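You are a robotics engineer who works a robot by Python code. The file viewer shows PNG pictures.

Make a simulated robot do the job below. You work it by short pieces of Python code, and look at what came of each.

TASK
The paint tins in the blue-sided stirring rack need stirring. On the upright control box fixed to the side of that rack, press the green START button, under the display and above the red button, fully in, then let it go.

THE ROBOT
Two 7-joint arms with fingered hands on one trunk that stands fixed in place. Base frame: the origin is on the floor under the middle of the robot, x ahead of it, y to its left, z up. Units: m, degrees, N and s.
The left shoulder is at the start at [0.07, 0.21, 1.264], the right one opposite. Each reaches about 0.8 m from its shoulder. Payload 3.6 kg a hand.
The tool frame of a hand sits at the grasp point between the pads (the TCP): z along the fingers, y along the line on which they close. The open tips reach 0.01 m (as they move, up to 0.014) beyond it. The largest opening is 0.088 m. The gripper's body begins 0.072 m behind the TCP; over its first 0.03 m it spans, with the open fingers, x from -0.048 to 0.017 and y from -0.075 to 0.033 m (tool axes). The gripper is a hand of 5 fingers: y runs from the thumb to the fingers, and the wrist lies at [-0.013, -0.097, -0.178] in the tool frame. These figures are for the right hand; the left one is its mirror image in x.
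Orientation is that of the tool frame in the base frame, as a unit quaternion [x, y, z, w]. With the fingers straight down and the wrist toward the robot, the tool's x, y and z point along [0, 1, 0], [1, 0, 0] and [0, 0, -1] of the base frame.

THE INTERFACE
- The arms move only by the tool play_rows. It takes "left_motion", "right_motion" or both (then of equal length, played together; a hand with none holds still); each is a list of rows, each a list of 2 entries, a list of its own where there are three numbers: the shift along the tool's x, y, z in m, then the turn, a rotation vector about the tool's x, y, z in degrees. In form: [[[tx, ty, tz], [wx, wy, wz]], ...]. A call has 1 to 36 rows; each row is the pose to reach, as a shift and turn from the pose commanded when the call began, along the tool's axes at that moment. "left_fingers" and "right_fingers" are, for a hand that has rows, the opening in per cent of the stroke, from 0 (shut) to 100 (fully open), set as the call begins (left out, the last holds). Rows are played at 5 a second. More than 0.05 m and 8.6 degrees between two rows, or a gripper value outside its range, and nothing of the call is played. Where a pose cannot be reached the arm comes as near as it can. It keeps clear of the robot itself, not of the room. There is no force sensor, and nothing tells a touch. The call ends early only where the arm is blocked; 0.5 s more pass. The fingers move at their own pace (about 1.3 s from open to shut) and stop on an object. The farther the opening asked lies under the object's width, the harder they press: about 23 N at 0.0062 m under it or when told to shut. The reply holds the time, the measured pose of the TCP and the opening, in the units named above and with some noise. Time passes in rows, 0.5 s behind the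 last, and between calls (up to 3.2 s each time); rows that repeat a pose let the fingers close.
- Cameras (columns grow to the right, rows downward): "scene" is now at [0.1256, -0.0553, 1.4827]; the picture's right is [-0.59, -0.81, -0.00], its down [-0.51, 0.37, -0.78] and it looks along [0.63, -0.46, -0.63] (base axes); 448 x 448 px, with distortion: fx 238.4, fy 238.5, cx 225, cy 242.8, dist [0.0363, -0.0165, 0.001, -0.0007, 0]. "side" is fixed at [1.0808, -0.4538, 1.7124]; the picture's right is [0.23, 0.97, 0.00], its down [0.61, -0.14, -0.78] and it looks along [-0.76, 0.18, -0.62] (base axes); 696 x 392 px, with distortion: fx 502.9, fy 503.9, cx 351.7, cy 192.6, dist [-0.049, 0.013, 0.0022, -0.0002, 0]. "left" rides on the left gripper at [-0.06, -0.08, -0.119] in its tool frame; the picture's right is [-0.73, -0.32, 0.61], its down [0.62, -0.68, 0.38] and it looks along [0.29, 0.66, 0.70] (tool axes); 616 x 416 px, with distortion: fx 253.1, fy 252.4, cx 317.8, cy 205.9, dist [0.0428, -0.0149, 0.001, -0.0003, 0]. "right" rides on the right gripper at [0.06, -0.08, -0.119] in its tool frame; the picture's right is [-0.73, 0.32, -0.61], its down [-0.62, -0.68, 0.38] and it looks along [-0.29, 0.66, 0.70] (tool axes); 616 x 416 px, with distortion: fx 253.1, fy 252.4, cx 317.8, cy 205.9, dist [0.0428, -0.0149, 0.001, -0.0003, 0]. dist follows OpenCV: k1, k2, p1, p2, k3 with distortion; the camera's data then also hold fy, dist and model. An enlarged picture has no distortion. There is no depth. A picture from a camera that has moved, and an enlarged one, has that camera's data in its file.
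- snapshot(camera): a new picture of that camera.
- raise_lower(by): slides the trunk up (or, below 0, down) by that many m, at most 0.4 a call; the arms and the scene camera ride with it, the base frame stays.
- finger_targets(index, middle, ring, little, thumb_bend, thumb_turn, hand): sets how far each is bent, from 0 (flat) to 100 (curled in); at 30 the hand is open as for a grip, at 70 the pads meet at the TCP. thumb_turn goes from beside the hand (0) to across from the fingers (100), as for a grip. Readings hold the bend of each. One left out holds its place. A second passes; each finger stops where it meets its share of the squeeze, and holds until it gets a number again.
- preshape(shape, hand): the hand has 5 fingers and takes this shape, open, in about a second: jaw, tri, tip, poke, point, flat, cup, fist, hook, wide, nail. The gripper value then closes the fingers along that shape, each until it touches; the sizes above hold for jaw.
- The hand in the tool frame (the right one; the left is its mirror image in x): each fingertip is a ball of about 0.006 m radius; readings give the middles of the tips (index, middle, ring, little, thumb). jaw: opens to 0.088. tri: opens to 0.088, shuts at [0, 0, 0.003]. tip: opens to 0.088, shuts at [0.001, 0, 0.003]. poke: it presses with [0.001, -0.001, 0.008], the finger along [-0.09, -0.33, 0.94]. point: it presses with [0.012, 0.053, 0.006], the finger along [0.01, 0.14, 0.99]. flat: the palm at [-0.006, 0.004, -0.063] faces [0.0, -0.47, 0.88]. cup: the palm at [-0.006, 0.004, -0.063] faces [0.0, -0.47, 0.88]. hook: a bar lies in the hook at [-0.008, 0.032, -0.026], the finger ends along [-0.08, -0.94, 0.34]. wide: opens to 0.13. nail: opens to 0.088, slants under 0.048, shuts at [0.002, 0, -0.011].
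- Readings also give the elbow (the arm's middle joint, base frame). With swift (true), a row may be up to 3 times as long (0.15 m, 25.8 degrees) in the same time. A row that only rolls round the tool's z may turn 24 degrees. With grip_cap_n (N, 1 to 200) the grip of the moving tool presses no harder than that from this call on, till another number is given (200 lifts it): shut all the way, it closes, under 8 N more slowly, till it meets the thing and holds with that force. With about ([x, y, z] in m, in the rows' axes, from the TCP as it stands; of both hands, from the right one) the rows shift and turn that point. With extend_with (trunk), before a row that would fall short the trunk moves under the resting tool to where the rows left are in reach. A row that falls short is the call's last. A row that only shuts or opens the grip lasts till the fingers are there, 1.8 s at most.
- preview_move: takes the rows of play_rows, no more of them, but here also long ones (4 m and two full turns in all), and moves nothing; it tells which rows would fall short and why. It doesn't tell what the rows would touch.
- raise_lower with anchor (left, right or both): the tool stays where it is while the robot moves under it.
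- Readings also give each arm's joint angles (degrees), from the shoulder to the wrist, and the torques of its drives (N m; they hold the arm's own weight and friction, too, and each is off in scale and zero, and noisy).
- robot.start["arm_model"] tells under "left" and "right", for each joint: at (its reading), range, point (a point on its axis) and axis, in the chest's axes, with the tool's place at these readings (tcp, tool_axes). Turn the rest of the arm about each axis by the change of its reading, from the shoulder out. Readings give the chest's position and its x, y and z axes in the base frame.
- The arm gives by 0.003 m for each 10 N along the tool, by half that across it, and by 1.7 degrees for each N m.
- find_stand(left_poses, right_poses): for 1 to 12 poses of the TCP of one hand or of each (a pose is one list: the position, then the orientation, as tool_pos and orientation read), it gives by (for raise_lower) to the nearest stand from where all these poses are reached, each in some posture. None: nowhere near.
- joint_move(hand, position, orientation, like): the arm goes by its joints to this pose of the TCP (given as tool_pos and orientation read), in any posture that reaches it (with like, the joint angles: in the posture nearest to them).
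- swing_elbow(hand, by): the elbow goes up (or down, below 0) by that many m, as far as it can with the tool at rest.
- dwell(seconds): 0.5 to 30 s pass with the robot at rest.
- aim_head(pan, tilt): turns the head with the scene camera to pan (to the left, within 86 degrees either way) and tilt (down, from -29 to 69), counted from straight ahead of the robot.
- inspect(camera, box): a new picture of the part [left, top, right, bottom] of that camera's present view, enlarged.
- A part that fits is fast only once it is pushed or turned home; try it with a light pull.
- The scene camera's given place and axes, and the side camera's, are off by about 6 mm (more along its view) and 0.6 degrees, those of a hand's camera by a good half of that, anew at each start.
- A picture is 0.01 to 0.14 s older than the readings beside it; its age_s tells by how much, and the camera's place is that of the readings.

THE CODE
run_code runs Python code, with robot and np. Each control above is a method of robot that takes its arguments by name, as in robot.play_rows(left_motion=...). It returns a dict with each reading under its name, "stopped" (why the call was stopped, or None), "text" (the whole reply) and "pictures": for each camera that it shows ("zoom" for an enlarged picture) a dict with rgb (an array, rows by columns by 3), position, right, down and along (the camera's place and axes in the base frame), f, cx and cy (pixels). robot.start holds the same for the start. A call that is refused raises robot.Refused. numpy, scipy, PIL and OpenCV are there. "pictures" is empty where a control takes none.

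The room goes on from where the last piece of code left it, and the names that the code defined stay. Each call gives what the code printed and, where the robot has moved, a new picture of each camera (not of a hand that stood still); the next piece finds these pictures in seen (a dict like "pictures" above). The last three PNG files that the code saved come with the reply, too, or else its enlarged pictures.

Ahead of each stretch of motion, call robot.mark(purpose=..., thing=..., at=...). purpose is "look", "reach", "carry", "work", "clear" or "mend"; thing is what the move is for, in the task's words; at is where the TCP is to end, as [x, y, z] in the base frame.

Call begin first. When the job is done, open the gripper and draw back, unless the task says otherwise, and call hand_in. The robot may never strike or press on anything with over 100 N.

Request:
begin()

```text
The code runs in /workdir/runs/start0.
clock: 0.0
left_tool_pos: [0.4746, -0.0177, 1.3312]
left_orientation: [0.707, 0.707, 0.0, 0.001]
left_gripper_width: 0.0878
left_shape: jaw
left_bend: [30.0, 30.0, 30.0, 30.0, 30.0, 97.0]
left_fingertips: [[-0.0054, 0.0477, 0.0017], [0.0084, 0.0499, 0.0032], [0.0222, 0.0508, -0.0002], [0.0357, 0.0481, -0.0157], [-0.0004, -0.0507, 0.0011]]
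left_joint angles: [138.5, 16.7, -101.6, 95.4, 100.2, -80.8, 76.8]
left_joint torques: [9.93, 1.55, 3.36, -4.41, -0.48, 0.06, -0.1]
left_elbow: [0.2766, 0.2703, 1.4877]
right_tool_pos: [0.3773, -0.4248, 1.2708]
right_orientation: [0.707, 0.707, -0.001, 0.0]
right_gripper_width: 0.0875
right_shape: jaw
right_bend: [30.0, 30.0, 30.0, 30.0, 30.0, 97.0]
right_fingertips: [[0.0052, 0.0492, 0.0028], [-0.0087, 0.0496, 0.0036], [-0.0223, 0.0507, -0.0009], [-0.0356, 0.0477, -0.0159], [-0.0003, -0.0494, 0.0013]]
right_joint angles: [47.8, 112.9, -22.5, 117.7, 105.8, -70.6, 18.3]
right_joint torques: [2.33, 7.84, 3.48, -2.28, -0.09, 0.4, 0.03]
right_elbow: [0.0058, -0.4965, 1.3567]
trunk travel left (down, up): [-0.8, 0.14]
chest position: [0.0028, -0.0014, 1.2634]
chest axes: [[1.0, 0.0, -0.0017], [0.0, 1.0, 0.0015], [0.0017, -0.0015, 1.0]]
head pan, tilt: [-36.0, 39.0]
at 0 s; pictures: scene, right, left, side
```

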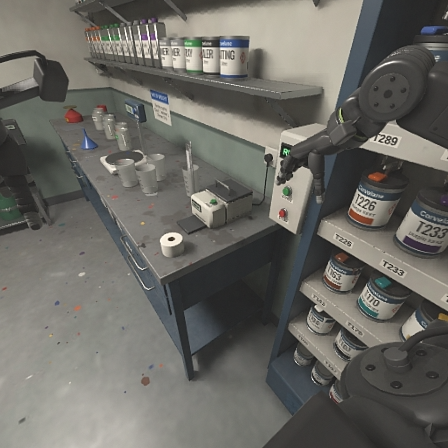

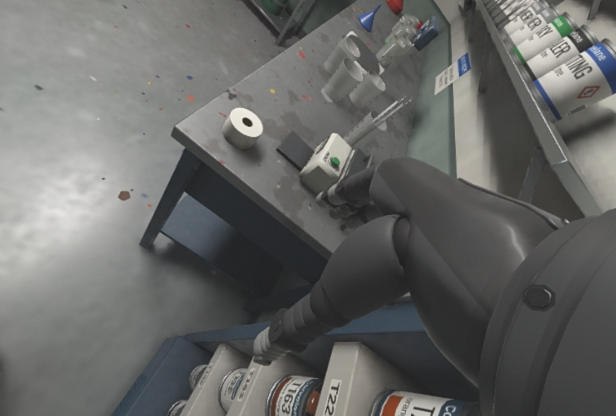

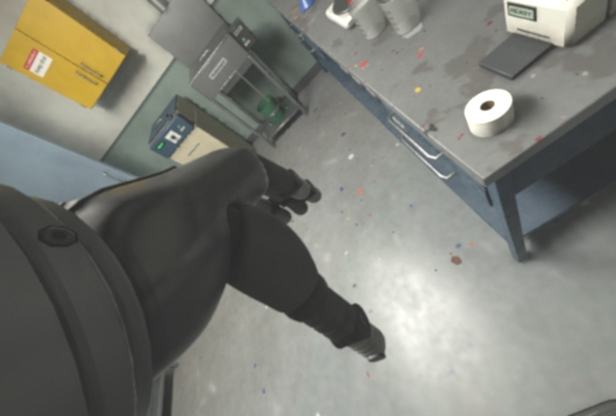

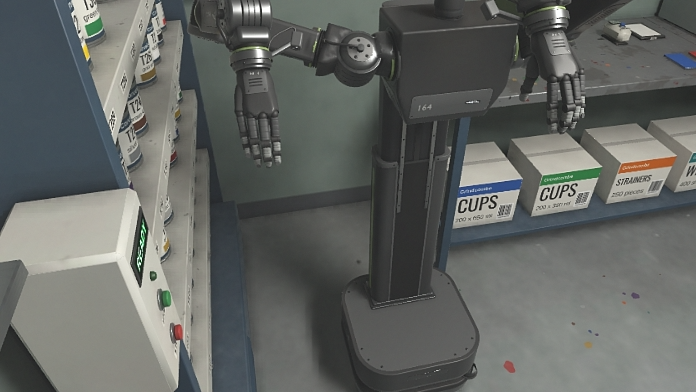

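```python
import json
print(robot.start.keys())
print(robot.start["arm_model"])
for k,v in robot.start["pictures"].items():
    print(k,{a:b for a,b in v.items() if a!='rgb'})
z1=robot.inspect(camera="scene",box=[250,135,330,235])
z2=robot.inspect(camera="side",box=[100,200,240,370])
for z in (z1,z2):
    print(z["text"])
    print({a:b for a,b in z["pictures"]["zoom"].items() if a!='rgb'}, z["pictures"]["zoom"]["rgb"].shape)
```

```text
dict_keys(['stopped', 'text', 'clock', 'left_tool_pos', 'left_orientation', 'left_gripper_width', 'left_shape', 'left_bend', 'left_fingertips', 'left_joint angles', 'left_joint torques', 'left_elbow', 'right_tool_pos', 'right_orientation', 'right_gripper_width', 'right_shape', 'right_bend', 'right_fingertips', 'right_joint angles', 'right_joint torques', 'right_elbow', 'trunk travel left (down, up)', 'chest position', 'chest axes', 'head pan, tilt', 'pictures', 'arm_model'])
{'left': {'at': [138.45, 16.69, -101.6, 95.41, 100.23, -80.81, 76.82], 'range': [[-66.0, 170.0], [-23.0, 147.0], [-147.0, 147.0], [2.0, 144.0], [-164.0, 164.0], [-81.0, 81.0], [-172.0, 172.0]], 'point': [[0.0678, 0.1443, 0.0], [0.0678, 0.2122, -0.0001], [0.1261, 0.2387, 0.066], [0.2721, 0.2733, 0.2224], [0.3171, 0.1895, 0.2444], [0.3717, -0.0009, 0.2466], [0.4049, -0.001, 0.2028]], 'axis': [[0.0, -1.0, 0.0015], [-0.7495, 0.001, 0.6619], [-0.6341, -0.2882, -0.7176], [0.696, 0.1916, -0.692], [-0.2756, 0.9612, -0.0111], [-0.7761, -0.2292, -0.5875], [-0.604, 0.0021, 0.797]], 'slides': [False, False, False, False, False, False, False], 'tcp': [0.469, -0.0139, 0.0691], 'tool_axes': [[0.0003, 1.0, -0.0024], [1.0, -0.0003, 0.0027], [0.0027, -0.0024, -1.0]]}, 'right': {'at': [47.8, 112.9, -22.54, 117.72, 105.81, -70.6, 18.3], 'range': [[-66.0, 170.0], [-23.0, 147.0], [-147.0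, 147.0], [2.0, 144.0], [-164.0, 164.0], [-81.0, 81.0], [-172.0, 172.0]], 'point': [[0.0678, -0.1405, 0.0005], [0.0678, -0.2084, 0.0006], [0.0412, -0.2931, 0.0247], [0.0049, -0.4952, 0.0941], [0.0946, -0.4933, 0.1326], [0.2756, -0.4345, 0.1871], [0.3088, -0.4346, 0.1433]], 'axis': [[0.0, -1.0, 0.0015], [-0.6704, -0.0011, -0.742], [-0.2888, -0.9208, 0.2623], [-0.3743, 0.3607, 0.8543], [0.9144, 0.2968, 0.2753], [0.2503, -0.949, 0.1916], [0.6038, -0.0017, -0.7972]], 'slides': [False, False, False, False, False, False, False], 'tcp': [0.3729, -0.4223, 0.0095], 'tool_axes': [[0.0, 1.0, -0.0021], [1.0, 0.0, 0.0024], [0.0024, -0.0021, -1.0]]}}
scene {'position': array([ 0.1256, -0.0553,  1.4827]), 'right': array([-5.881e-01, -8.088e-01, -2.000e-04]), 'down': array([-0.5108,  0.3716, -0.7752]), 'along': array([ 0.6271, -0.4558, -0.6317]), 'f': 238.4, 'cx': 225.0, 'cy': 242.8, 'fy': 238.5, 'dist': array([ 0.0363, -0.0165,  0.001 , -0.0007,  0.    ]), 'model': 'radial', 'age_s': 0.049}
right {'position': array([ 0.297 , -0.3649,  1.3905]), 'right': array([ 0.3243, -0.7265,  0.6057]), 'down': array([-0.6823, -0.6232, -0.3823]), 'along': array([ 0.6553, -0.2893, -0.6978]), 'f': 253.1, 'cx': 317.8, 'cy': 205.9, 'fy': 252.4, 'dist': array([ 0.0428, -0.0149,  0.001 , -0.0003,  0.    ]), 'model': 'radial', 'age_s': 0.046}
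left {'position': array([ 0.3944, -0.0772,  1.4502]), 'right': array([-0.324 , -0.7255, -0.6072]), 'down': array([-0.6806,  0.6246, -0.3831]), 'along': array([ 0.6571,  0.2892, -0.6961]), 'f': 253.1, 'cx': 317.8, 'cy': 205.9, 'fy': 252.4, 'dist': array([ 0.0428, -0.0149,  0.001 , -0.0003,  0.    ]), 'model': 'radial', 'age_s': 0.028}
side {'position': array([ 1.0808, -0.4538,  1.7124]), 'right': array([0.2282, 0.9736, 0.    ]), 'down': array([ 0.6074, -0.1424, -0.7815]), 'along': array([-0.7609,  0.1784, -0.6239]), 'f': 502.9, 'cx': 351.7, 'cy': 192.6, 'fy': 503.9, 'dist': array([-0.049 ,  0.013 ,  0.0022, -0.0002,  0.    ]), 'model': 'radial', 'age_s': 0.098}
4.51 times; it has an f, cx and cy of its own
{'position': array([ 0.1256, -0.0553,  1.4827]), 'right': array([-5.881e-01, -8.088e-01, -2.000e-04]), 'down': array([-0.5108,  0.3716, -0.7752]), 'along': array([ 0.6271, -0.4558, -0.6317]), 'f': 1075.2, 'cx': -67.8, 'cy': 483.1, 'age_s': 0.049} (448, 448, 3)
2.26 times; it has an f, cx and cy of its own
{'position': array([ 1.0808, -0.4538,  1.7124]), 'right': array([0.2282, 0.9736, 0.    ]), 'down': array([ 0.6074, -0.1424, -0.7815]), 'along': array([-0.7609,  0.1784, -0.6239]), 'f': 1137.9, 'cx': 763.7, 'cy': -16.5, 'age_s': 0.098} (390, 696, 3)
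at 0 s; pictures: 002_zoom.png, 003_zoom.png
```

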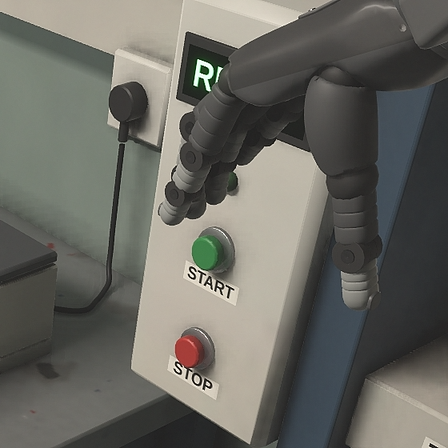

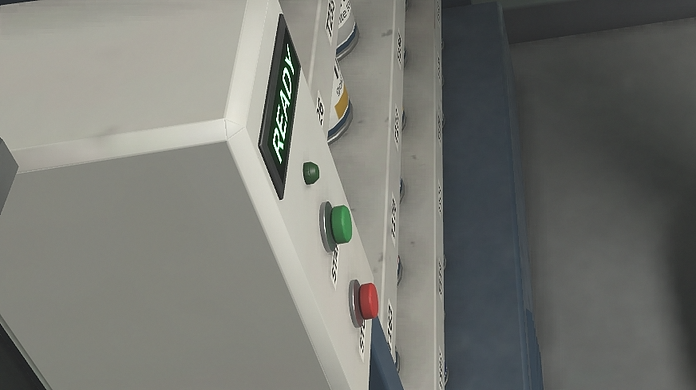

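```python
from PIL import Image
a=robot.inspect(camera="scene",box=[262,172,312,232])["pictures"]["zoom"]
b=robot.inspect(camera="side",box=[130,275,220,350])["pictures"]["zoom"]
for z in (a,b):
    print({k:v for k,v in z.items() if k!='rgb'}, z['rgb'].shape)
Image.fromarray(a['rgb']).resize((896,896),Image.BICUBIC).save('a.png')
Image.fromarray(b['rgb']).resize((1392,780),Image.BICUBIC).save('b.png')
```

```text
{'position': array([ 0.1256, -0.0553,  1.4827]), 'right': array([-5.881e-01, -8.088e-01, -2.000e-04]), 'down': array([-0.5108,  0.3716, -0.7752]), 'along': array([ 0.6271, -0.4558, -0.6317]), 'f': 1784.2, 'cx': -238.4, 'cy': 528.4, 'age_s': 0.049} (448, 448, 3)
{'position': array([ 1.0808, -0.4538,  1.7124]), 'right': array([0.2282, 0.9736, 0.    ]), 'down': array([ 0.6074, -0.1424, -0.7815]), 'along': array([-0.7609,  0.1784, -0.6239]), 'f': 2570.5, 'cx': 1258.9, 'cy': -421.4, 'age_s': 0.098} (390, 696, 3)
at 0 s; pictures: a.png, b.png
```

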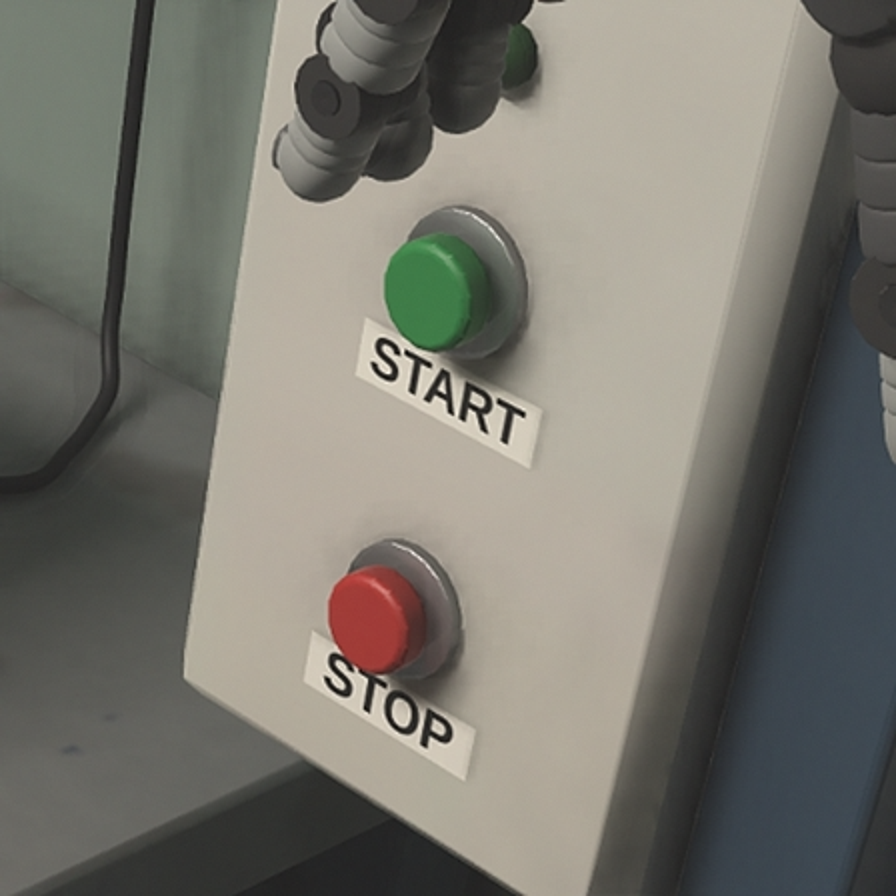

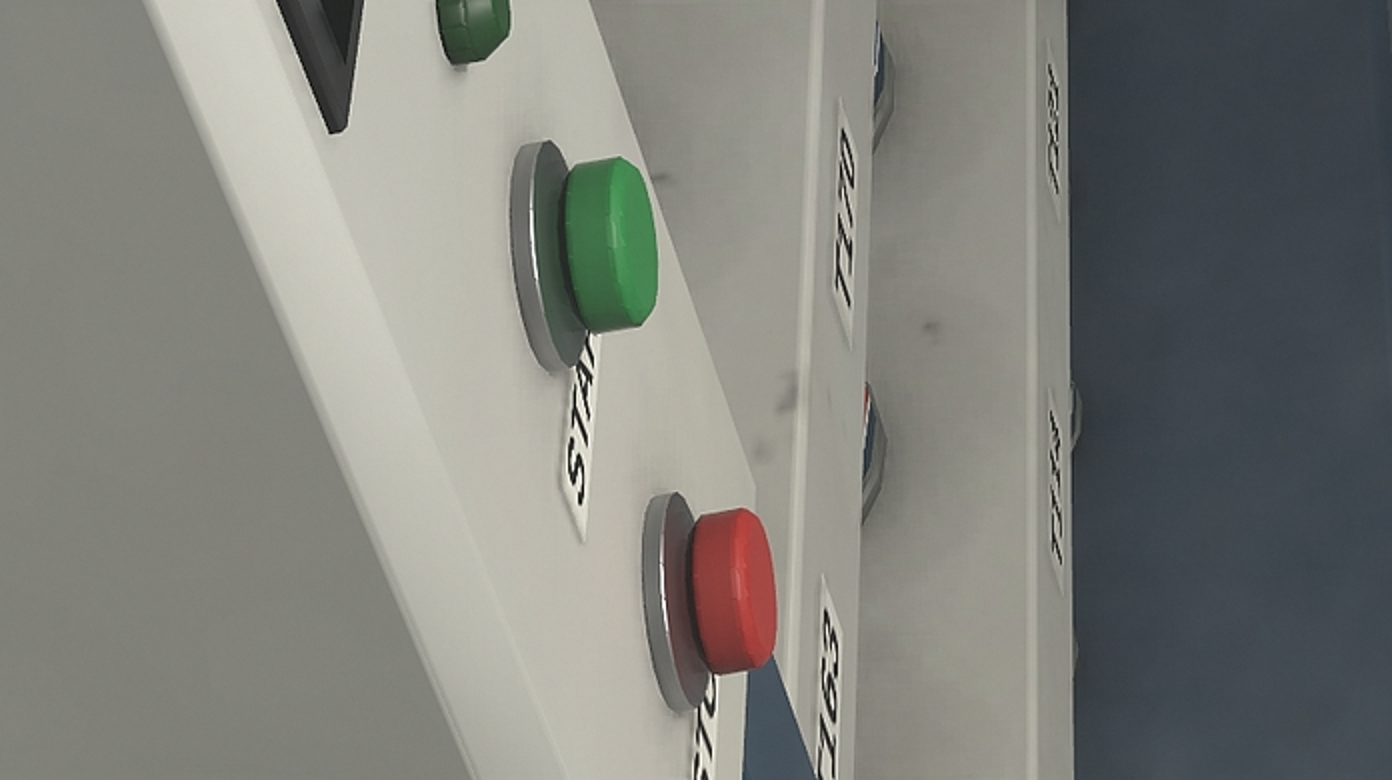

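```python
def ray(c,u,v,s=1):
    u=(u+.5)/s-.5; v=(v+.5)/s-.5
    d=c['along']+c['right']*(u-c['cx'])/c['f']+c['down']*(v-c['cy'])/c['f']
    return np.array(c['position']),d/np.linalg.norm(d)
def tri(*rs):
    A=np.zeros((3,3));B=np.zeros(3)
    for p,d in rs:
        M=np.eye(3)-np.outer(d,d);A+=M;B+=M@p
    x=np.linalg.solve(A,B)
    return x,[np.linalg.norm(np.cross(x-p,d)) for p,d in rs]
np.set_printoptions(precision=4,suppress=True)
G=tri(ray(a,425,294,2),ray(b,636,241,2));print(G)
Rd=tri(ray(a,368,622,2),ray(b,756,589,2));print(Rd)
print('label BL',tri(ray(a,356,374,2),ray(b,584,542,2)))
print('label TL',tri(ray(a,367,318,2),ray(b,560,487,2)))
def hdir(c,p,q,s):
    n=np.cross(ray(c,*p,s)[1],ray(c,*q,s)[1]);d=np.cross(n,[0,0,1]);d/=np.linalg.norm(d);return d,np.degrees(np.arctan2(d[1],d[0]))
print(hdir(a,(367,318),(543,408),2),hdir(a,(356,374),(531,467),2),hdir(a,(186,679),(530,895),2))
c=z2['pictures']['zoom']
print(hdir(c,(225,120),(250,0),1),hdir(c,(259,147),(281,14),1),hdir(c,(283,198),(301,68),1),hdir(c,(441,0),(443,389),1), hdir(c,(228,135),(18,170),1))
```

```text
(array([ 0.5605, -0.6041,  1.1383]), [np.float64(0.0013523356078010268), np.float64(0.0013523356078011502)])
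(array([ 0.5607, -0.6044,  1.058 ]), [np.float64(0.0011758544762385625), np.float64(0.0011758544762387208)])
label BL (array([ 0.5851, -0.6169,  1.1052]), [np.float64(0.0017541554919789184), np.float64(0.0017541554919789297)])
label TL (array([ 0.5853, -0.6174,  1.1184]), [np.float64(0.00146957394727315), np.float64(0.0014695739472733271)])
(array([ 1.    ,  0.0069, -0.    ]), np.float64(0.39796908566065625)) (array([ 1.    ,  0.0008, -0.    ]), np.float64(0.044459196809279164)) (array([ 1.    ,  0.0026, -0.    ]), np.float64(0.14852053559767))
(array([ 0.9999, -0.0133,  0.    ]), np.float64(-0.7620148689198774)) (array([ 1.    , -0.0091,  0.    ]), np.float64(-0.5227446912679518)) (array([ 0.9999, -0.0105,  0.    ]), np.float64(-0.6040884971899441)) (array([-1.    ,  0.0091,  0.    ]), np.float64(179.47975238655715)) (array([-0.0148,  0.9999,  0.    ]), np.float64(90.84566948598234))
at 0 s; pictures: none, as the robot has not moved
```

```python
from scipy.spatial.transform import Rotation as Rot
from PIL import ImageDraw
def proj(c,P):
    d=np.array(P)-c['position'];z=d@c['along']
    return np.array([c['cx']+c['f']*(d@c['right'])/z,c['cy']+c['f']*(d@c['down'])/z])
def tips(r):
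    R=Rot.from_quat(r['right_orientation']).as_matrix()
    return np.array(r['right_tool_pos'])+np.array(r['right_fingertips'])@R.T
def show(c,pts,name,s=2,rad=0.006):
    im=Image.fromarray(c['rgb']);im=im.resize((im.width*s,im.height*s),Image.BICUBIC);d=ImageDraw.Draw(im)
    for P in pts:
        u,v=(proj(c,P)+.5)*s-.5;r=rad*c['f']*s/((np.array(P)-c['position'])@c['along'])
        d.ellipse([u-r,v-r,u+r,v+r],outline=(255,255,0));d.point((u,v),fill=(255,0,255))
    im.save(name)
T0=tips(robot.start);print(T0)
c1=robot.inspect(camera="scene",box=[268,150,332,214])["pictures"]["zoom"]
c2=robot.inspect(camera="side",box=[215,110,305,180])["pictures"]["zoom"]
show(c1,T0,'c1.png');show(c2,T0,'c2.png')
```

```text
[[ 0.4265 -0.4196  1.2679]
 [ 0.4269 -0.4335  1.2671]
 [ 0.428  -0.4471  1.2717]
 [ 0.425  -0.4604  1.2867]
 [ 0.3279 -0.4251  1.2696]]
at 0 s; pictures: c1.png, c2.png
```

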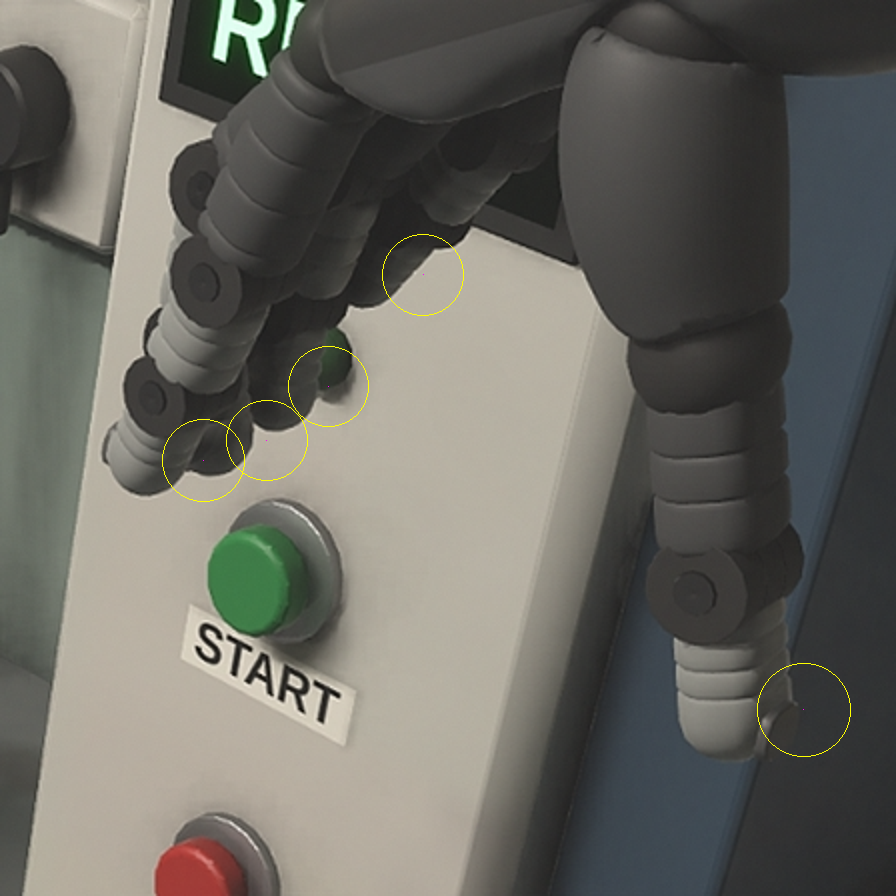

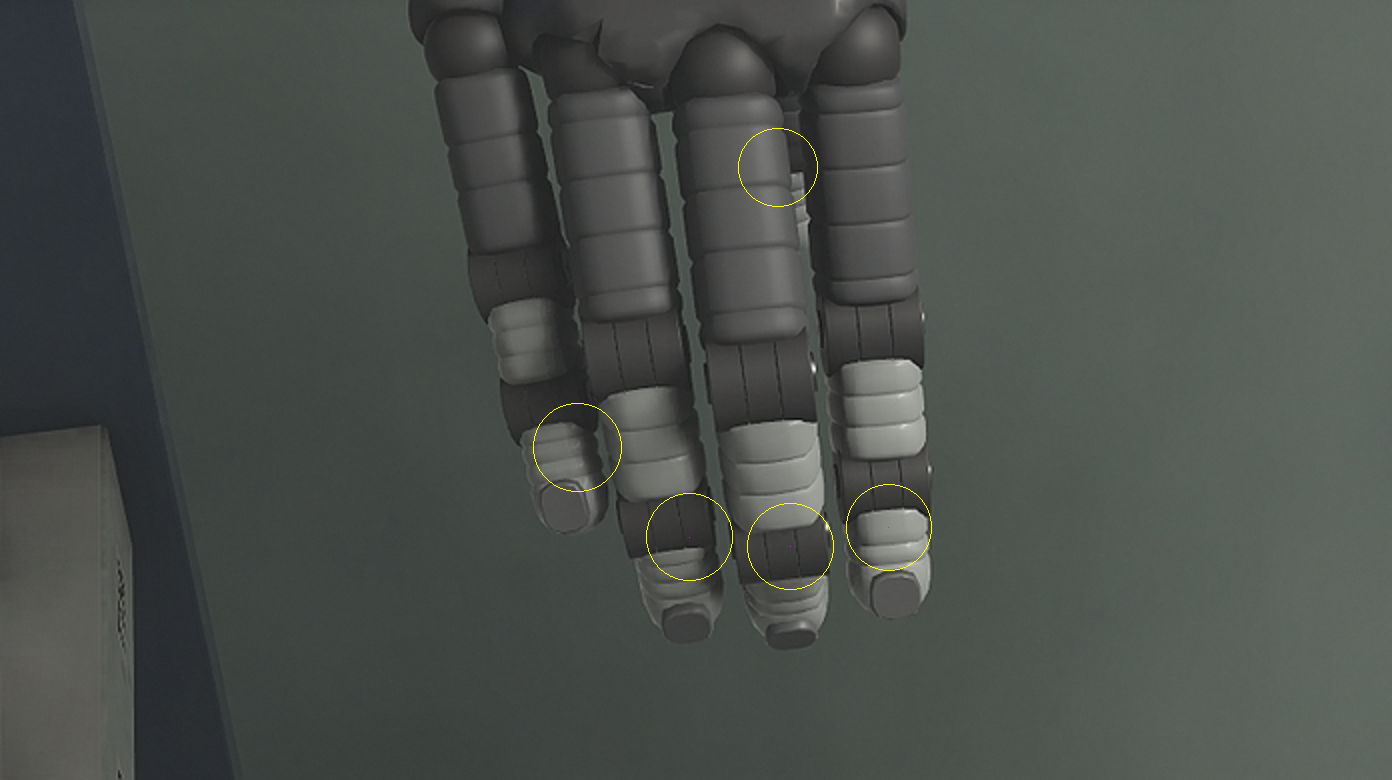

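```python
It=tri(ray(c1,148,456,2),ray(c2,889,576,2));print(It,It[0]-T0[0])
Mt=tri(ray(c1,213,436,2),ray(c2,785,605,2));print(Mt,Mt[0]-T0[1])
def corr_rot(c,P,uv,s):
    p,d=ray(c,*uv,s);t=np.array(P)-p;t/=np.linalg.norm(t)
    return Rot.from_rotvec(np.cross(d,t))
R1=corr_rot(c1,T0[0],(148,456),2);R2=corr_rot(c2,T0[0],(889,576),2)
print(np.degrees(R1.as_rotvec()),np.degrees(R2.as_rotvec()), np.degrees(corr_rot(c1,T0[4],(728,708),2).as_rotvec()))
def cr(R,r): return r[0],R.apply(r[1])
print('rot-corr',tri(cr(R1,ray(a,425,294,2)),cr(R2,ray(b,636,241,2))))
print('shift-corr',G[0]-(It[0]-T0[0]))
am=robot.start['arm_model']['right']
CP=np.array(robot.start['chest position']);CA=np.array(robot.start['chest axes']).T
def fk(q):
    R=np.eye(3);t=np.zeros(3);pts=[]
    for i in range(7):
        p=np.array(am['point'][i]);ax=np.array(am['axis'][i]);ax=ax/np.linalg.norm(ax)
        pts.append(CP+CA@(R@p+t))
        Ri=Rot.from_rotvec(ax*np.radians(q[i]-am['at'][i])).as_matrix()
        t=t+R@(p-Ri@p);R=R@Ri
    return CP+CA@(R@np.array(am['tcp'])+t),CA@R@np.array(am['tool_axes']).T,np.array(pts)
from scipy.optimize import least_squares
lo,hi=np.array(am['range']).T
def ik(P,R,q0,w=0.002):
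    def f(q):
        p,r,_=fk(q)
        return np.r_[(p-P)*100,Rot.from_matrix(r@R.T).as_rotvec()*30,(q-q0)*w]
    s=least_squares(f,np.clip(q0,lo+.1,hi-.1),bounds=(lo,hi));return s.x,np.linalg.norm(s.fun[:6])
q0=np.array(am['at']);P0=np.array(robot.start['right_tool_pos']);R0=Rot.from_quat(robot.start['right_orientation'])
def ori(roll,tilt):
    z=np.array([0,-1.,0]);y=np.array([np.cos(np.radians(roll)),0,np.sin(np.radians(roll))]);x=np.cross(y,z)
    return Rot.from_matrix(np.c_[x,y,z])*Rot.from_euler('x',-tilt,degrees=True)
for roll in(-60,-45,-30,0,30,60):
  for tilt in (0,10,19):
    R=ori(roll,tilt);q,e=ik(np.array([.555,-.595,1.143]),R.as_matrix(),q0)
    print(roll,tilt,'turn',round(np.degrees((R0.inv()*R).magnitude())),q.round(),round(e,3),'elb',fk(q)[2][3].round(2),'finger',R.apply([-.09,-.33,.94]).round(2))
```

```text
(array([ 0.4362, -0.42  ,  1.2655]), [np.float64(0.001117468133748954), np.float64(0.0011174681337487486)]) [ 0.0097 -0.0004 -0.0024]
(array([ 0.4374, -0.4349,  1.264 ]), [np.float64(0.0008003570731733089), np.float64(0.0008003570731734444)]) [ 0.0105 -0.0014 -0.0031]
[-0.2508  0.2695 -0.8085] [ 0.0529  0.4865 -0.0405] [-0.4112  0.3323 -0.9668]
rot-corr (array([ 0.5497, -0.6065,  1.1392]), [np.float64(0.0014006568746562497), np.float64(0.0014006568746563455)])
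shift-corr [ 0.5507 -0.6038  1.1407]
-60 0 turn 104 [-50. 147.   0.  81.  71. -50. -24.] 0.002 elb [ 0.29 -0.38  1.41] finger [-0.09 -0.94  0.33]
-60 10 turn 100 [ 82.  68. -80.  82.  37. -81. -60.] 0.003 elb [ 0.21 -0.48  1.25] finger [-0.   -0.98  0.19]
-60 19 turn 97 [ 69.  68. -58.  82.  41. -81. -70.] 0.002 elb [ 0.2  -0.49  1.23] finger [ 0.07 -1.    0.05]
-45 0 turn 98 [-48. 147.  -3.  87.  56. -48.   2.] 0.001 elb [ 0.28 -0.38  1.41] finger [-0.17 -0.94  0.3 ]
-45 10 turn 95 [-41. 140.  -2.  90.  53. -41.  -4.] 0.001 elb [ 0.25 -0.41  1.42] finger [-0.05 -0.98  0.18]
-45 19 turn 93 [-35. 134.  -3.  91.  55. -34. -13.] 0.001 elb [ 0.22 -0.43  1.42] finger [ 0.06 -1.    0.07]
-30 0 turn 94 [-47. 143.  -1.  91.  39. -55.  24.] 0.001 elb [ 0.27 -0.4   1.41] finger [-0.24 -0.94  0.24]
-30 10 turn 92 [ 52.  74. -52.  95.  15. -68. -33.] 0.001 elb [ 0.17 -0.5   1.21] finger [-0.1  -0.98  0.16]
-30 19 turn 90 [ 47.  79. -46.  97.  23. -58. -37.] 0.001 elb [ 0.14 -0.51  1.22] finger [ 0.04 -1.    0.08]
0 0 turn 90 [ 48.  70. -57.  93. -15. -73.   6.] 0.002 elb [ 0.18 -0.49  1.19] finger [-0.33 -0.94  0.09]
0 10 turn 90 [ 39.  76. -49.  98. -16. -62.   9.] 0.002 elb [ 0.15 -0.5   1.2 ] finger [-0.16 -0.98  0.09]
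0 19 turn 91 [ 31.  81. -44. 100. -19. -51.  14.] 0.002 elb [ 0.12 -0.51  1.22] finger [-0.01 -1.    0.09]
30 0 turn 94 [ 48.  66. -62.  87. -36. -80.  41.] 0.002 elb [ 0.19 -0.48  1.18] finger [-0.33 -0.94 -0.09]
30 10 turn 97 [ 42.  70. -60.  89. -44. -73.  47.] 0.002 elb [ 0.17 -0.49  1.18] finger [-0.19 -0.98 -0.  ]
30 19 turn 100 [ 38.  74. -59.  89. -52. -67.  55.] 0.003 elb [ 0.15 -0.5   1.19] finger [-0.05 -1.    0.07]
60 0 turn 104 [ 33.  50. -34.  74. -66. -81.  64.] 0.004 elb [ 0.21 -0.43  1.1 ] finger [-0.24 -0.94 -0.24]
60 10 turn 109 [ 33.  53. -41.  71. -71. -81.  72.] 0.004 elb [ 0.2  -0.44  1.11] finger [-0.16 -0.98 -0.1 ]
60 19 turn 114 [ 33.  55. -46.  68. -78. -81.  79.] 0.004 elb [ 0.19 -0.45  1.11] finger [-0.08 -1.    0.04]
at 0 s; pictures: none, as the robot has not moved
```

```python
B=np.array([0.550,-0.605,1.140])
Rt=ori(0,10)
TIP=np.array([0.001,-0.001,0.008])
Ppre=B+np.array([0,0.035,0])-Rt.apply(TIP)
def rows_from(P0,R0,poses):
    return [[R0.inv().apply(p-P0).tolist(),np.degrees((R0.inv()*r).as_rotvec()).tolist()] for p,r in poses]
N=16
rv=(R0.inv()*Rt).as_rotvec()
C=np.array([Ppre[0]-0.02,-0.47,Ppre[2]+0.015])
poses=[]
for i in range(1,N+1):
    t=i/N;s=0.5*t+0.5*(3*t*t-2*t**3) ; sp=3*t*t-2*t**3
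    p=(1-sp)**2*P0+2*sp*(1-sp)*C+sp*sp*Ppre
    poses.append((p,R0*Rot.from_rotvec(rv*(0.3*s+0.7*sp))))
rows=rows_from(P0,R0,poses)
q=q0.copy();pp,pr=P0,R0
for p,r in poses:
    q,e=ik(p,r.as_matrix(),q);print(p.round(3),round(np.linalg.norm(p-pp),3),round(np.degrees((pr.inv()*r).magnitude()),1),q.round(),fk(q)[2][3].round(2),fk(q)[2][5].round(2));pp,pr=p,r
print(robot.preview_move(right_motion=rows)['text'])
d1=robot.inspect(camera="scene",box=[280,200,448,368])["pictures"]["zoom"]
d2=robot.inspect(camera="side",box=[0,0,348,196])["pictures"]["zoom"]
```

```text
[ 0.381 -0.426  1.268] 0.004 1.7 [ 46. 112. -21. 118. 104. -70.  18.] [ 0.01 -0.5   1.36] [ 0.28 -0.43  1.45]
[ 0.39  -0.429  1.261] 0.012 3.3 [ 43. 111. -20. 118.  99. -70.  19.] [ 0.02 -0.5   1.36] [ 0.29 -0.43  1.44]
[ 0.404 -0.434  1.25 ] 0.018 4.6 [ 38. 110. -17. 119.  93. -69.  20.] [ 0.03 -0.5   1.36] [ 0.31 -0.42  1.43]
[ 0.422 -0.44   1.237] 0.023 5.8 [ 31. 108. -12. 120.  85. -69.  21.] [ 0.05 -0.5   1.35] [ 0.32 -0.41  1.41]
[ 0.441 -0.448  1.223] 0.025 6.7 [ 20. 108.  -6. 120.  77. -67.  23.] [ 0.07 -0.5   1.36] [ 0.34 -0.4   1.39]
[ 0.46  -0.458  1.208] 0.026 7.3 [  9. 110.  -1. 120.  68. -64.  26.] [ 0.08 -0.5   1.37] [ 0.35 -0.39  1.37]
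[ 0.479 -0.469  1.194] 0.026 7.8 [ -2. 112.   3. 119.  58. -62.  30.] [ 0.1  -0.49  1.38] [ 0.37 -0.38  1.34]
[ 0.497 -0.482  1.181] 0.025 8.0 [-12. 115.   6. 118.  48. -61.  35.] [ 0.13 -0.49  1.39] [ 0.39 -0.37  1.31]
[ 0.511 -0.495  1.17 ] 0.023 8.0 [-20. 117.   8. 116.  38. -62.  39.] [ 0.15 -0.48  1.39] [ 0.4  -0.37  1.28]
[ 0.524 -0.508  1.16 ] 0.02 7.8 [-27. 119.   9. 114.  29. -64.  42.] [ 0.17 -0.47  1.39] [ 0.41 -0.37  1.26]
[ 0.533 -0.522  1.153] 0.018 7.3 [-33. 121.   9. 112.  21. -66.  45.] [ 0.18 -0.47  1.38] [ 0.41 -0.38  1.23]
[ 0.54  -0.534  1.148] 0.015 6.7 [-38. 123.   9. 110.  14. -68.  47.] [ 0.2  -0.47  1.38] [ 0.42 -0.38  1.21]
[ 0.545 -0.545  1.145] 0.012 5.8 [-42. 124.   9. 107.   9. -70.  49.] [ 0.21 -0.46  1.37] [ 0.42 -0.39  1.19]
[ 0.548 -0.554  1.142] 0.009 4.6 [-45. 125.   8. 105.   5. -72.  50.] [ 0.22 -0.46  1.37] [ 0.42 -0.4   1.17]
[ 0.549 -0.56   1.141] 0.006 3.3 [-47. 125.   8. 104.   2. -73.  50.] [ 0.22 -0.46  1.37] [ 0.42 -0.4   1.16]
[ 0.55  -0.562  1.141] 0.002 1.7 [-48. 126.   7. 103.   1. -74.  51.] [ 0.23 -0.46  1.36] [ 0.42 -0.4   1.15]
every row is in reach
right fingertips at the last pose, as now bent (base frame): [[0.597, -0.555, 1.137], [0.598, -0.556, 1.151], [0.598, -0.553, 1.165], [0.593, -0.538, 1.178], [0.499, -0.571, 1.142]]
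at 0 s; pictures: scene, side, 009_zoom.png, 010_zoom.png
```

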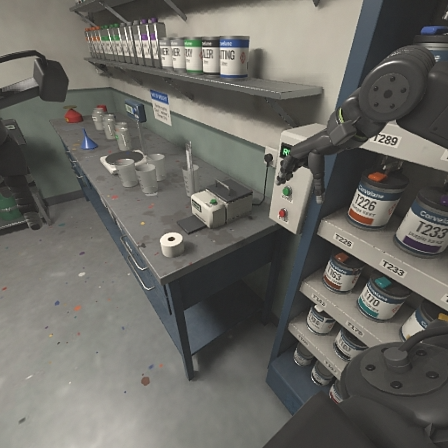

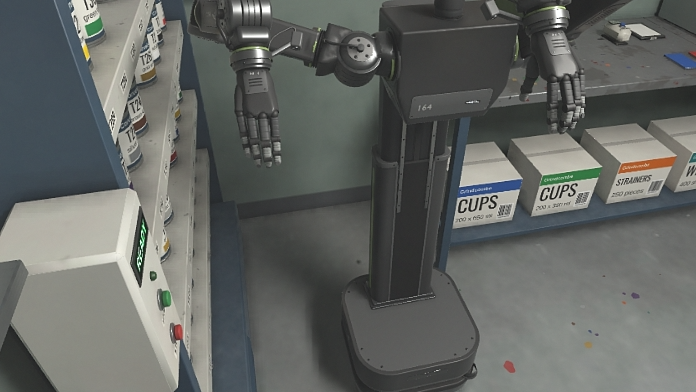

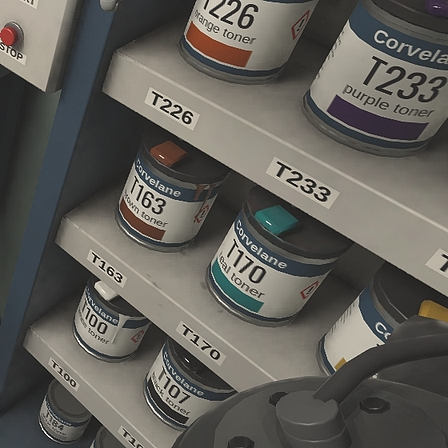

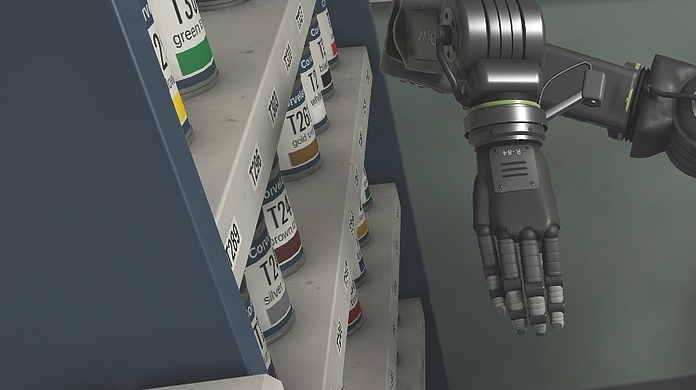

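```python
print(tri(cr(R1,ray(d1,106,268)),cr(R2,ray(c,388,312))))
print(tri(cr(R1,ray(d1,198,341)),cr(R2,ray(c,395,213))))
```

```text
(array([ 0.3491, -0.6516,  0.7841]), [np.float64(0.0038875712471024906), np.float64(0.0038875712471023826)])
(array([ 0.2172, -0.6507,  0.7797]), [np.float64(0.001170951923976501), np.float64(0.0011709519239764925)])
at 0 s; pictures: none, as the robot has not moved
```

```python
robot.mark(purpose="reach",thing="green START button",at=Ppre.tolist())
r=robot.preshape(shape="poke",hand="right")
print(r['stopped'],r['right_fingertips'],r['right_tool_pos'])
r=robot.play_rows(right_motion=rows)
print(r['text'])
print(tips(r))
```

```text
None [[0.0003, 0.0065, 0.0044], [-0.0079, -0.0036, -0.0378], [-0.0211, -0.0054, -0.042], [-0.0323, -0.0068, -0.0466], [0.009, 0.0006, -0.0328]] [0.3769, -0.4249, 1.2709]
clock: 6.2
left_tool_pos: [0.4746, -0.0175, 1.3312]
left_orientation: [0.707, 0.707, 0.0, 0.0]
left_gripper_width: 0.0878
left_shape: jaw
left_bend: [30.0, 30.0, 30.0, 30.0, 30.0, 97.0]
left_fingertips: [[-0.0054, 0.0477, 0.0017], [0.0084, 0.0499, 0.0032], [0.0222, 0.0508, -0.0002], [0.0357, 0.0481, -0.0157], [-0.0004, -0.0507, 0.0011]]
left_joint angles: [138.6, 16.7, -101.4, 95.3, 100.4, -81.1, 76.7]
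left_joint torques: [9.91, 1.52, 3.58, -4.55, -0.51, 0.04, -0.12]
left_elbow: [0.2772, 0.272, 1.4846]
right_tool_pos: [0.5489, -0.5619, 1.1421]
right_orientation: [0.456, 0.542, -0.453, 0.541]
right_gripper_width: 0.0002
right_shape: poke
right_bend: [71.0, 93.0, 95.0, 96.0, 100.0, 100.0]
right_fingertips: [[0.0025, 0.0009, 0.0026], [-0.0079, -0.0037, -0.0403], [-0.021, -0.005, -0.0475], [-0.0313, -0.0076, -0.0521], [0.0043, -0.0031, -0.0346]]
right_joint angles: [-46.9, 126.6, 5.9, 104.3, 1.6, -74.5, 51.4]
right_joint torques: [9.66, 6.44, 2.6, -2.13, -0.32, -0.49, 0.04]
right_elbow: [0.2256, -0.4539, 1.3671]
right joints allow a turn about the tool's z of: [10.0, -110.0]
trunk travel left (down, up): [-0.8, 0.14]
chest position: [0.0019, -0.0017, 1.2619]
chest axes: [[1.0, 0.0, -0.0026], [0.0, 1.0, 0.0014], [0.0026, -0.0014, 1.0]]
head pan, tilt: [-36.0, 39.0]
[[ 0.5502 -0.5643  1.1396]
 [ 0.5383 -0.5229  1.1501]
 [ 0.5357 -0.5161  1.1633]
 [ 0.5323 -0.512   1.1736]
 [ 0.5399 -0.5283  1.1379]]
at 6 s; pictures: scene, right, side
```

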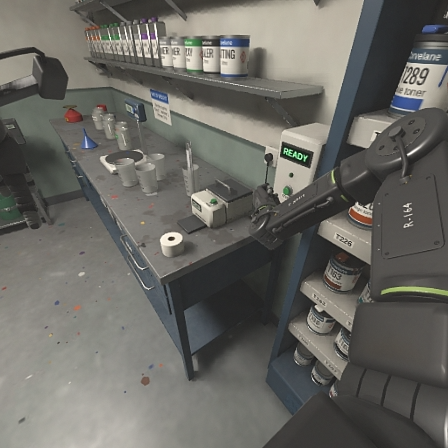

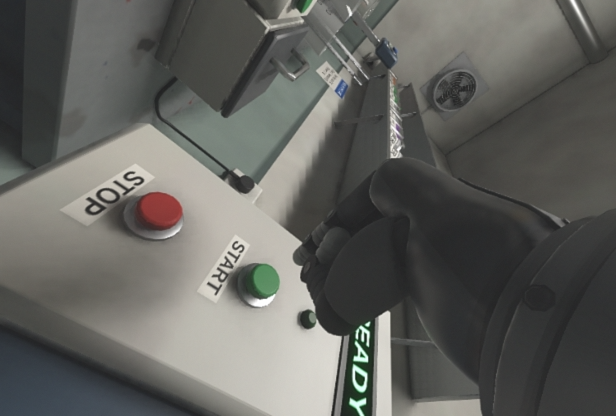

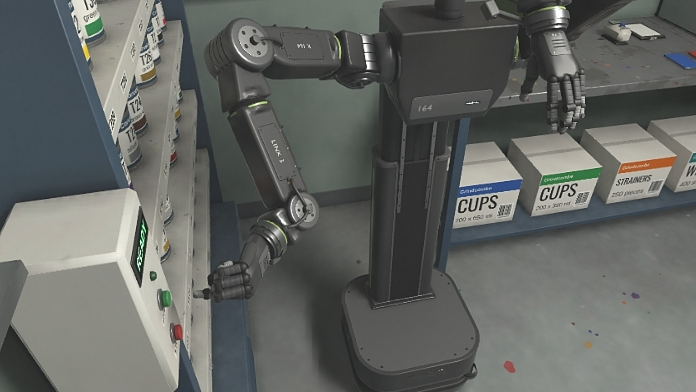

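```python
rpre=r
e1=robot.inspect(camera="right",box=[220,215,350,335])["pictures"]["zoom"]
e2=robot.inspect(camera="side",box=[140,268,240,328])["pictures"]["zoom"]
e3=robot.inspect(camera="scene",box=[255,165,315,225])["pictures"]["zoom"]
T1=tips(r)
show(e1,[T1[0],B],'e1.png');show(e2,[T1[0],B],'e2.png');show(e3,[T1[0],B],'e3.png')
```

```text
at 6 s; pictures: e1.png, e2.png, e3.png
```

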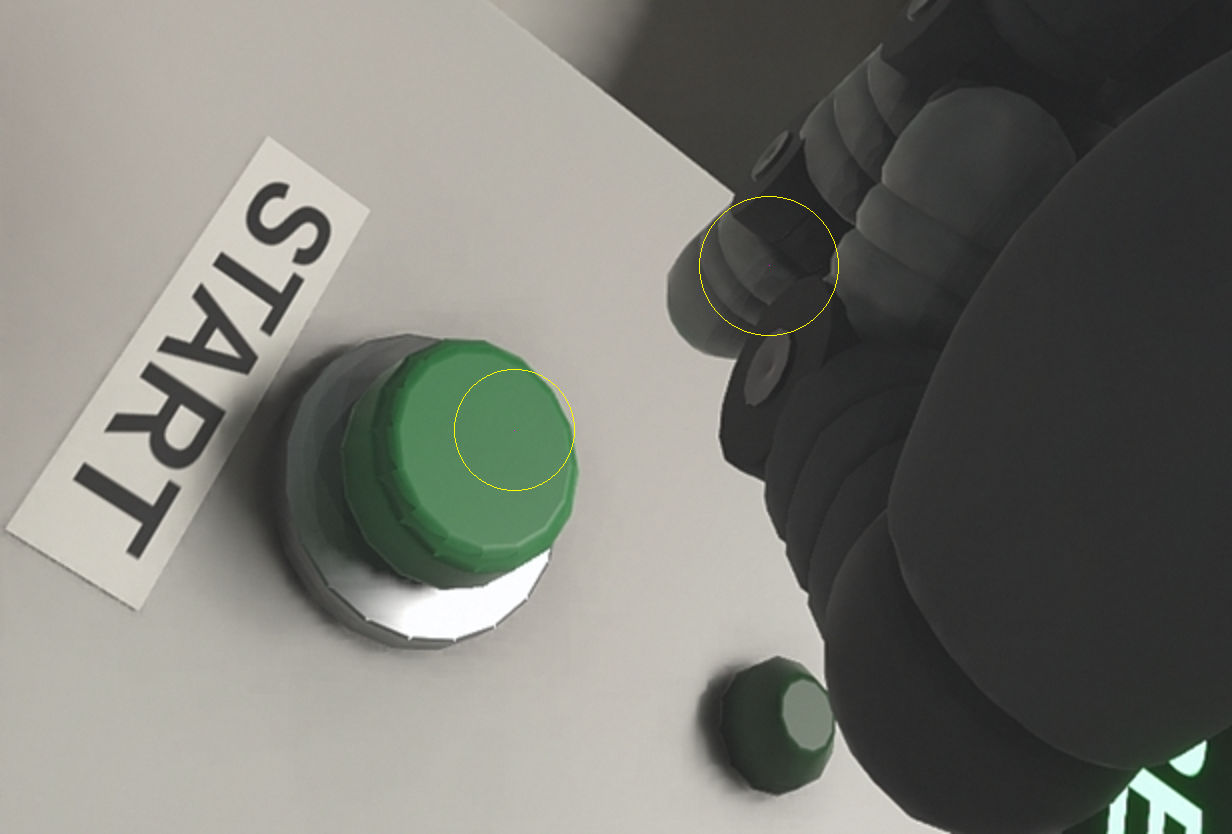

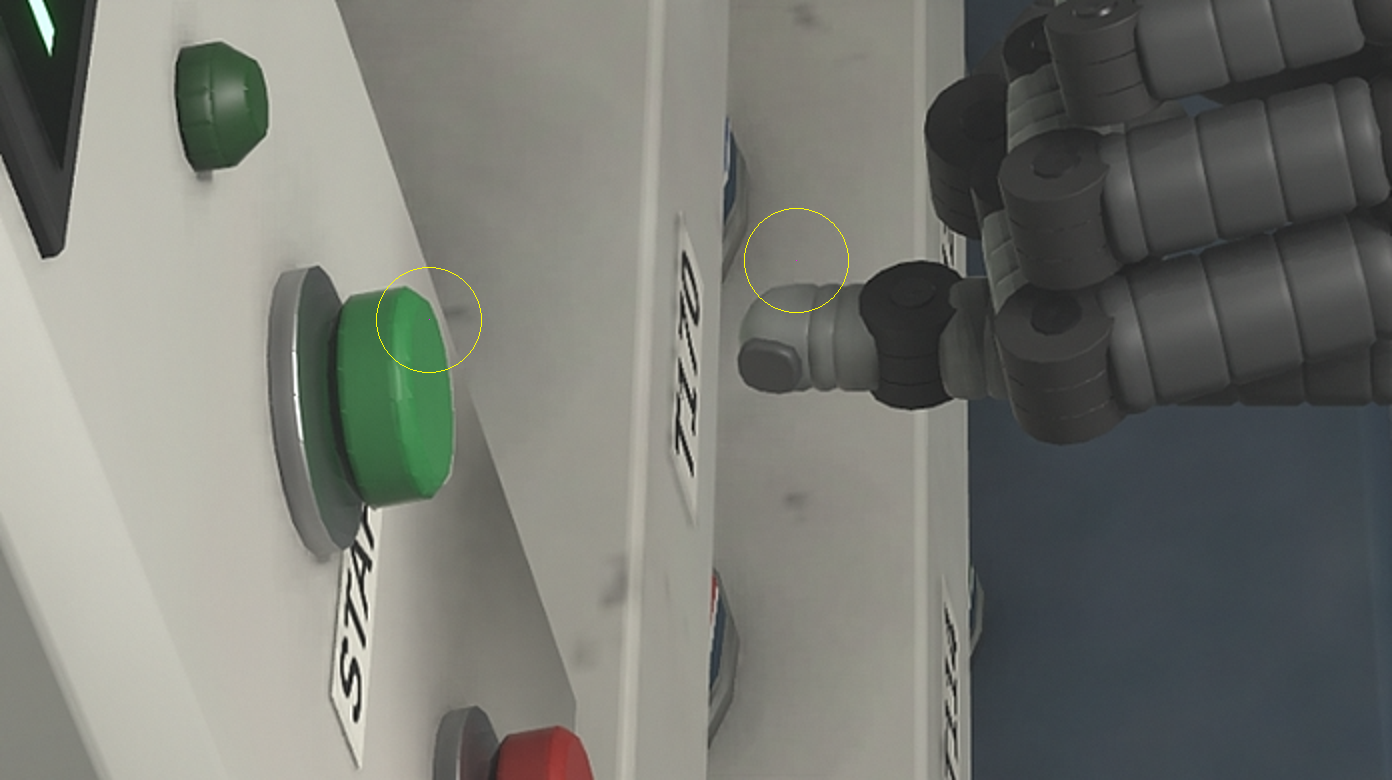

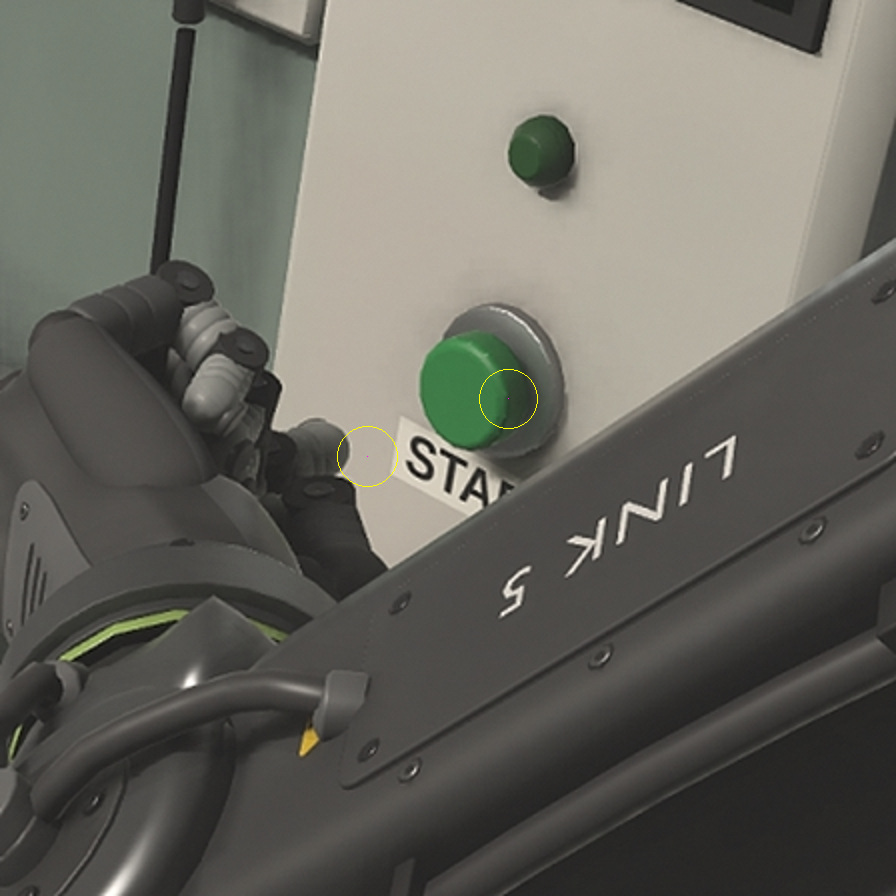

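```python
tp=[(e1,(736,288)),(e2,(794,337)),(e3,(320,448))]
bp=[(485,446),(428,393),(460,390)]
rs=[cr(corr_rot(cc,T1[0],uv,2),ray(cc,*bb,2)) for (cc,uv),bb in zip(tp,bp)]
Bn,res=tri(*rs);print(Bn,res,Bn-T1[0])
print(tri(*[ray(cc,*bb,2) for (cc,uv),bb in zip(tp,bp)])[0]-tri(*[ray(cc,*uv,2) for (cc,uv),bb in zip(tp,bp)])[0])
print('mm per px side',1000*np.linalg.norm(Bn-e2['position'])/e2['f']/2)
```

```text
[ 0.5502 -0.6046  1.1403] [np.float64(0.0006185852272232258), np.float64(0.00038500089442476047), np.float64(0.00029363433928846633)] [-0.0001 -0.0403  0.0007]
[-0.0008 -0.0401  0.0002]
mm per px side 0.12357315329535914
at 6 s; pictures: none, as the robot has not moved
```

```python
Pc=Ppre.copy()
D=np.array([0,-0.0423,0.0005])
Pp=Ppre+D
robot.mark(purpose="work",thing="green START button",at=Pp.tolist())
fr=[0.12,0.33,0.55,0.72,0.84,0.93,1.0]
r=robot.play_rows(right_motion=rows_from(Pc,Rt,[(Pc+D*f,Rt) for f in fr]));Pc=Pp.copy()
def rep(r):
    print(r['stopped'],r['right_tool_pos'],r['right_orientation'],r['right_bend'],r['right_fingertips'][0],r['right_joint torques'],tips(r)[0],'cmd',Pc)
rep(rpre);rep(r)
f1=robot.inspect(camera="right",box=[220,215,350,335])["pictures"]["zoom"]
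f2=robot.inspect(camera="side",box=[140,268,240,328])["pictures"]["zoom"]
show(f1,[],'f1.png');show(f2,[],'f2.png')
```

```text
None [0.5489, -0.5619, 1.1421] [0.456, 0.542, -0.453, 0.541] [71.0, 93.0, 95.0, 96.0, 100.0, 100.0] [0.0025, 0.0009, 0.0026] [9.66, 6.44, 2.6, -2.13, -0.32, -0.49, 0.04] [ 0.5502 -0.5643  1.1396] cmd [ 0.5496 -0.6042  1.1415]
None [0.5492, -0.6003, 1.1442] [0.455, 0.544, -0.452, 0.542] [71.0, 93.0, 95.0, 96.0, 100.0, 100.0] [0.002, 0.0, 0.0016] [9.85, 6.26, 1.87, -5.43, -0.08, -1.27, -0.08] [ 0.5495 -0.6019  1.1422] cmd [ 0.5496 -0.6042  1.1415]
at 8 s; pictures: scene, right, side, f1.png, f2.png
```

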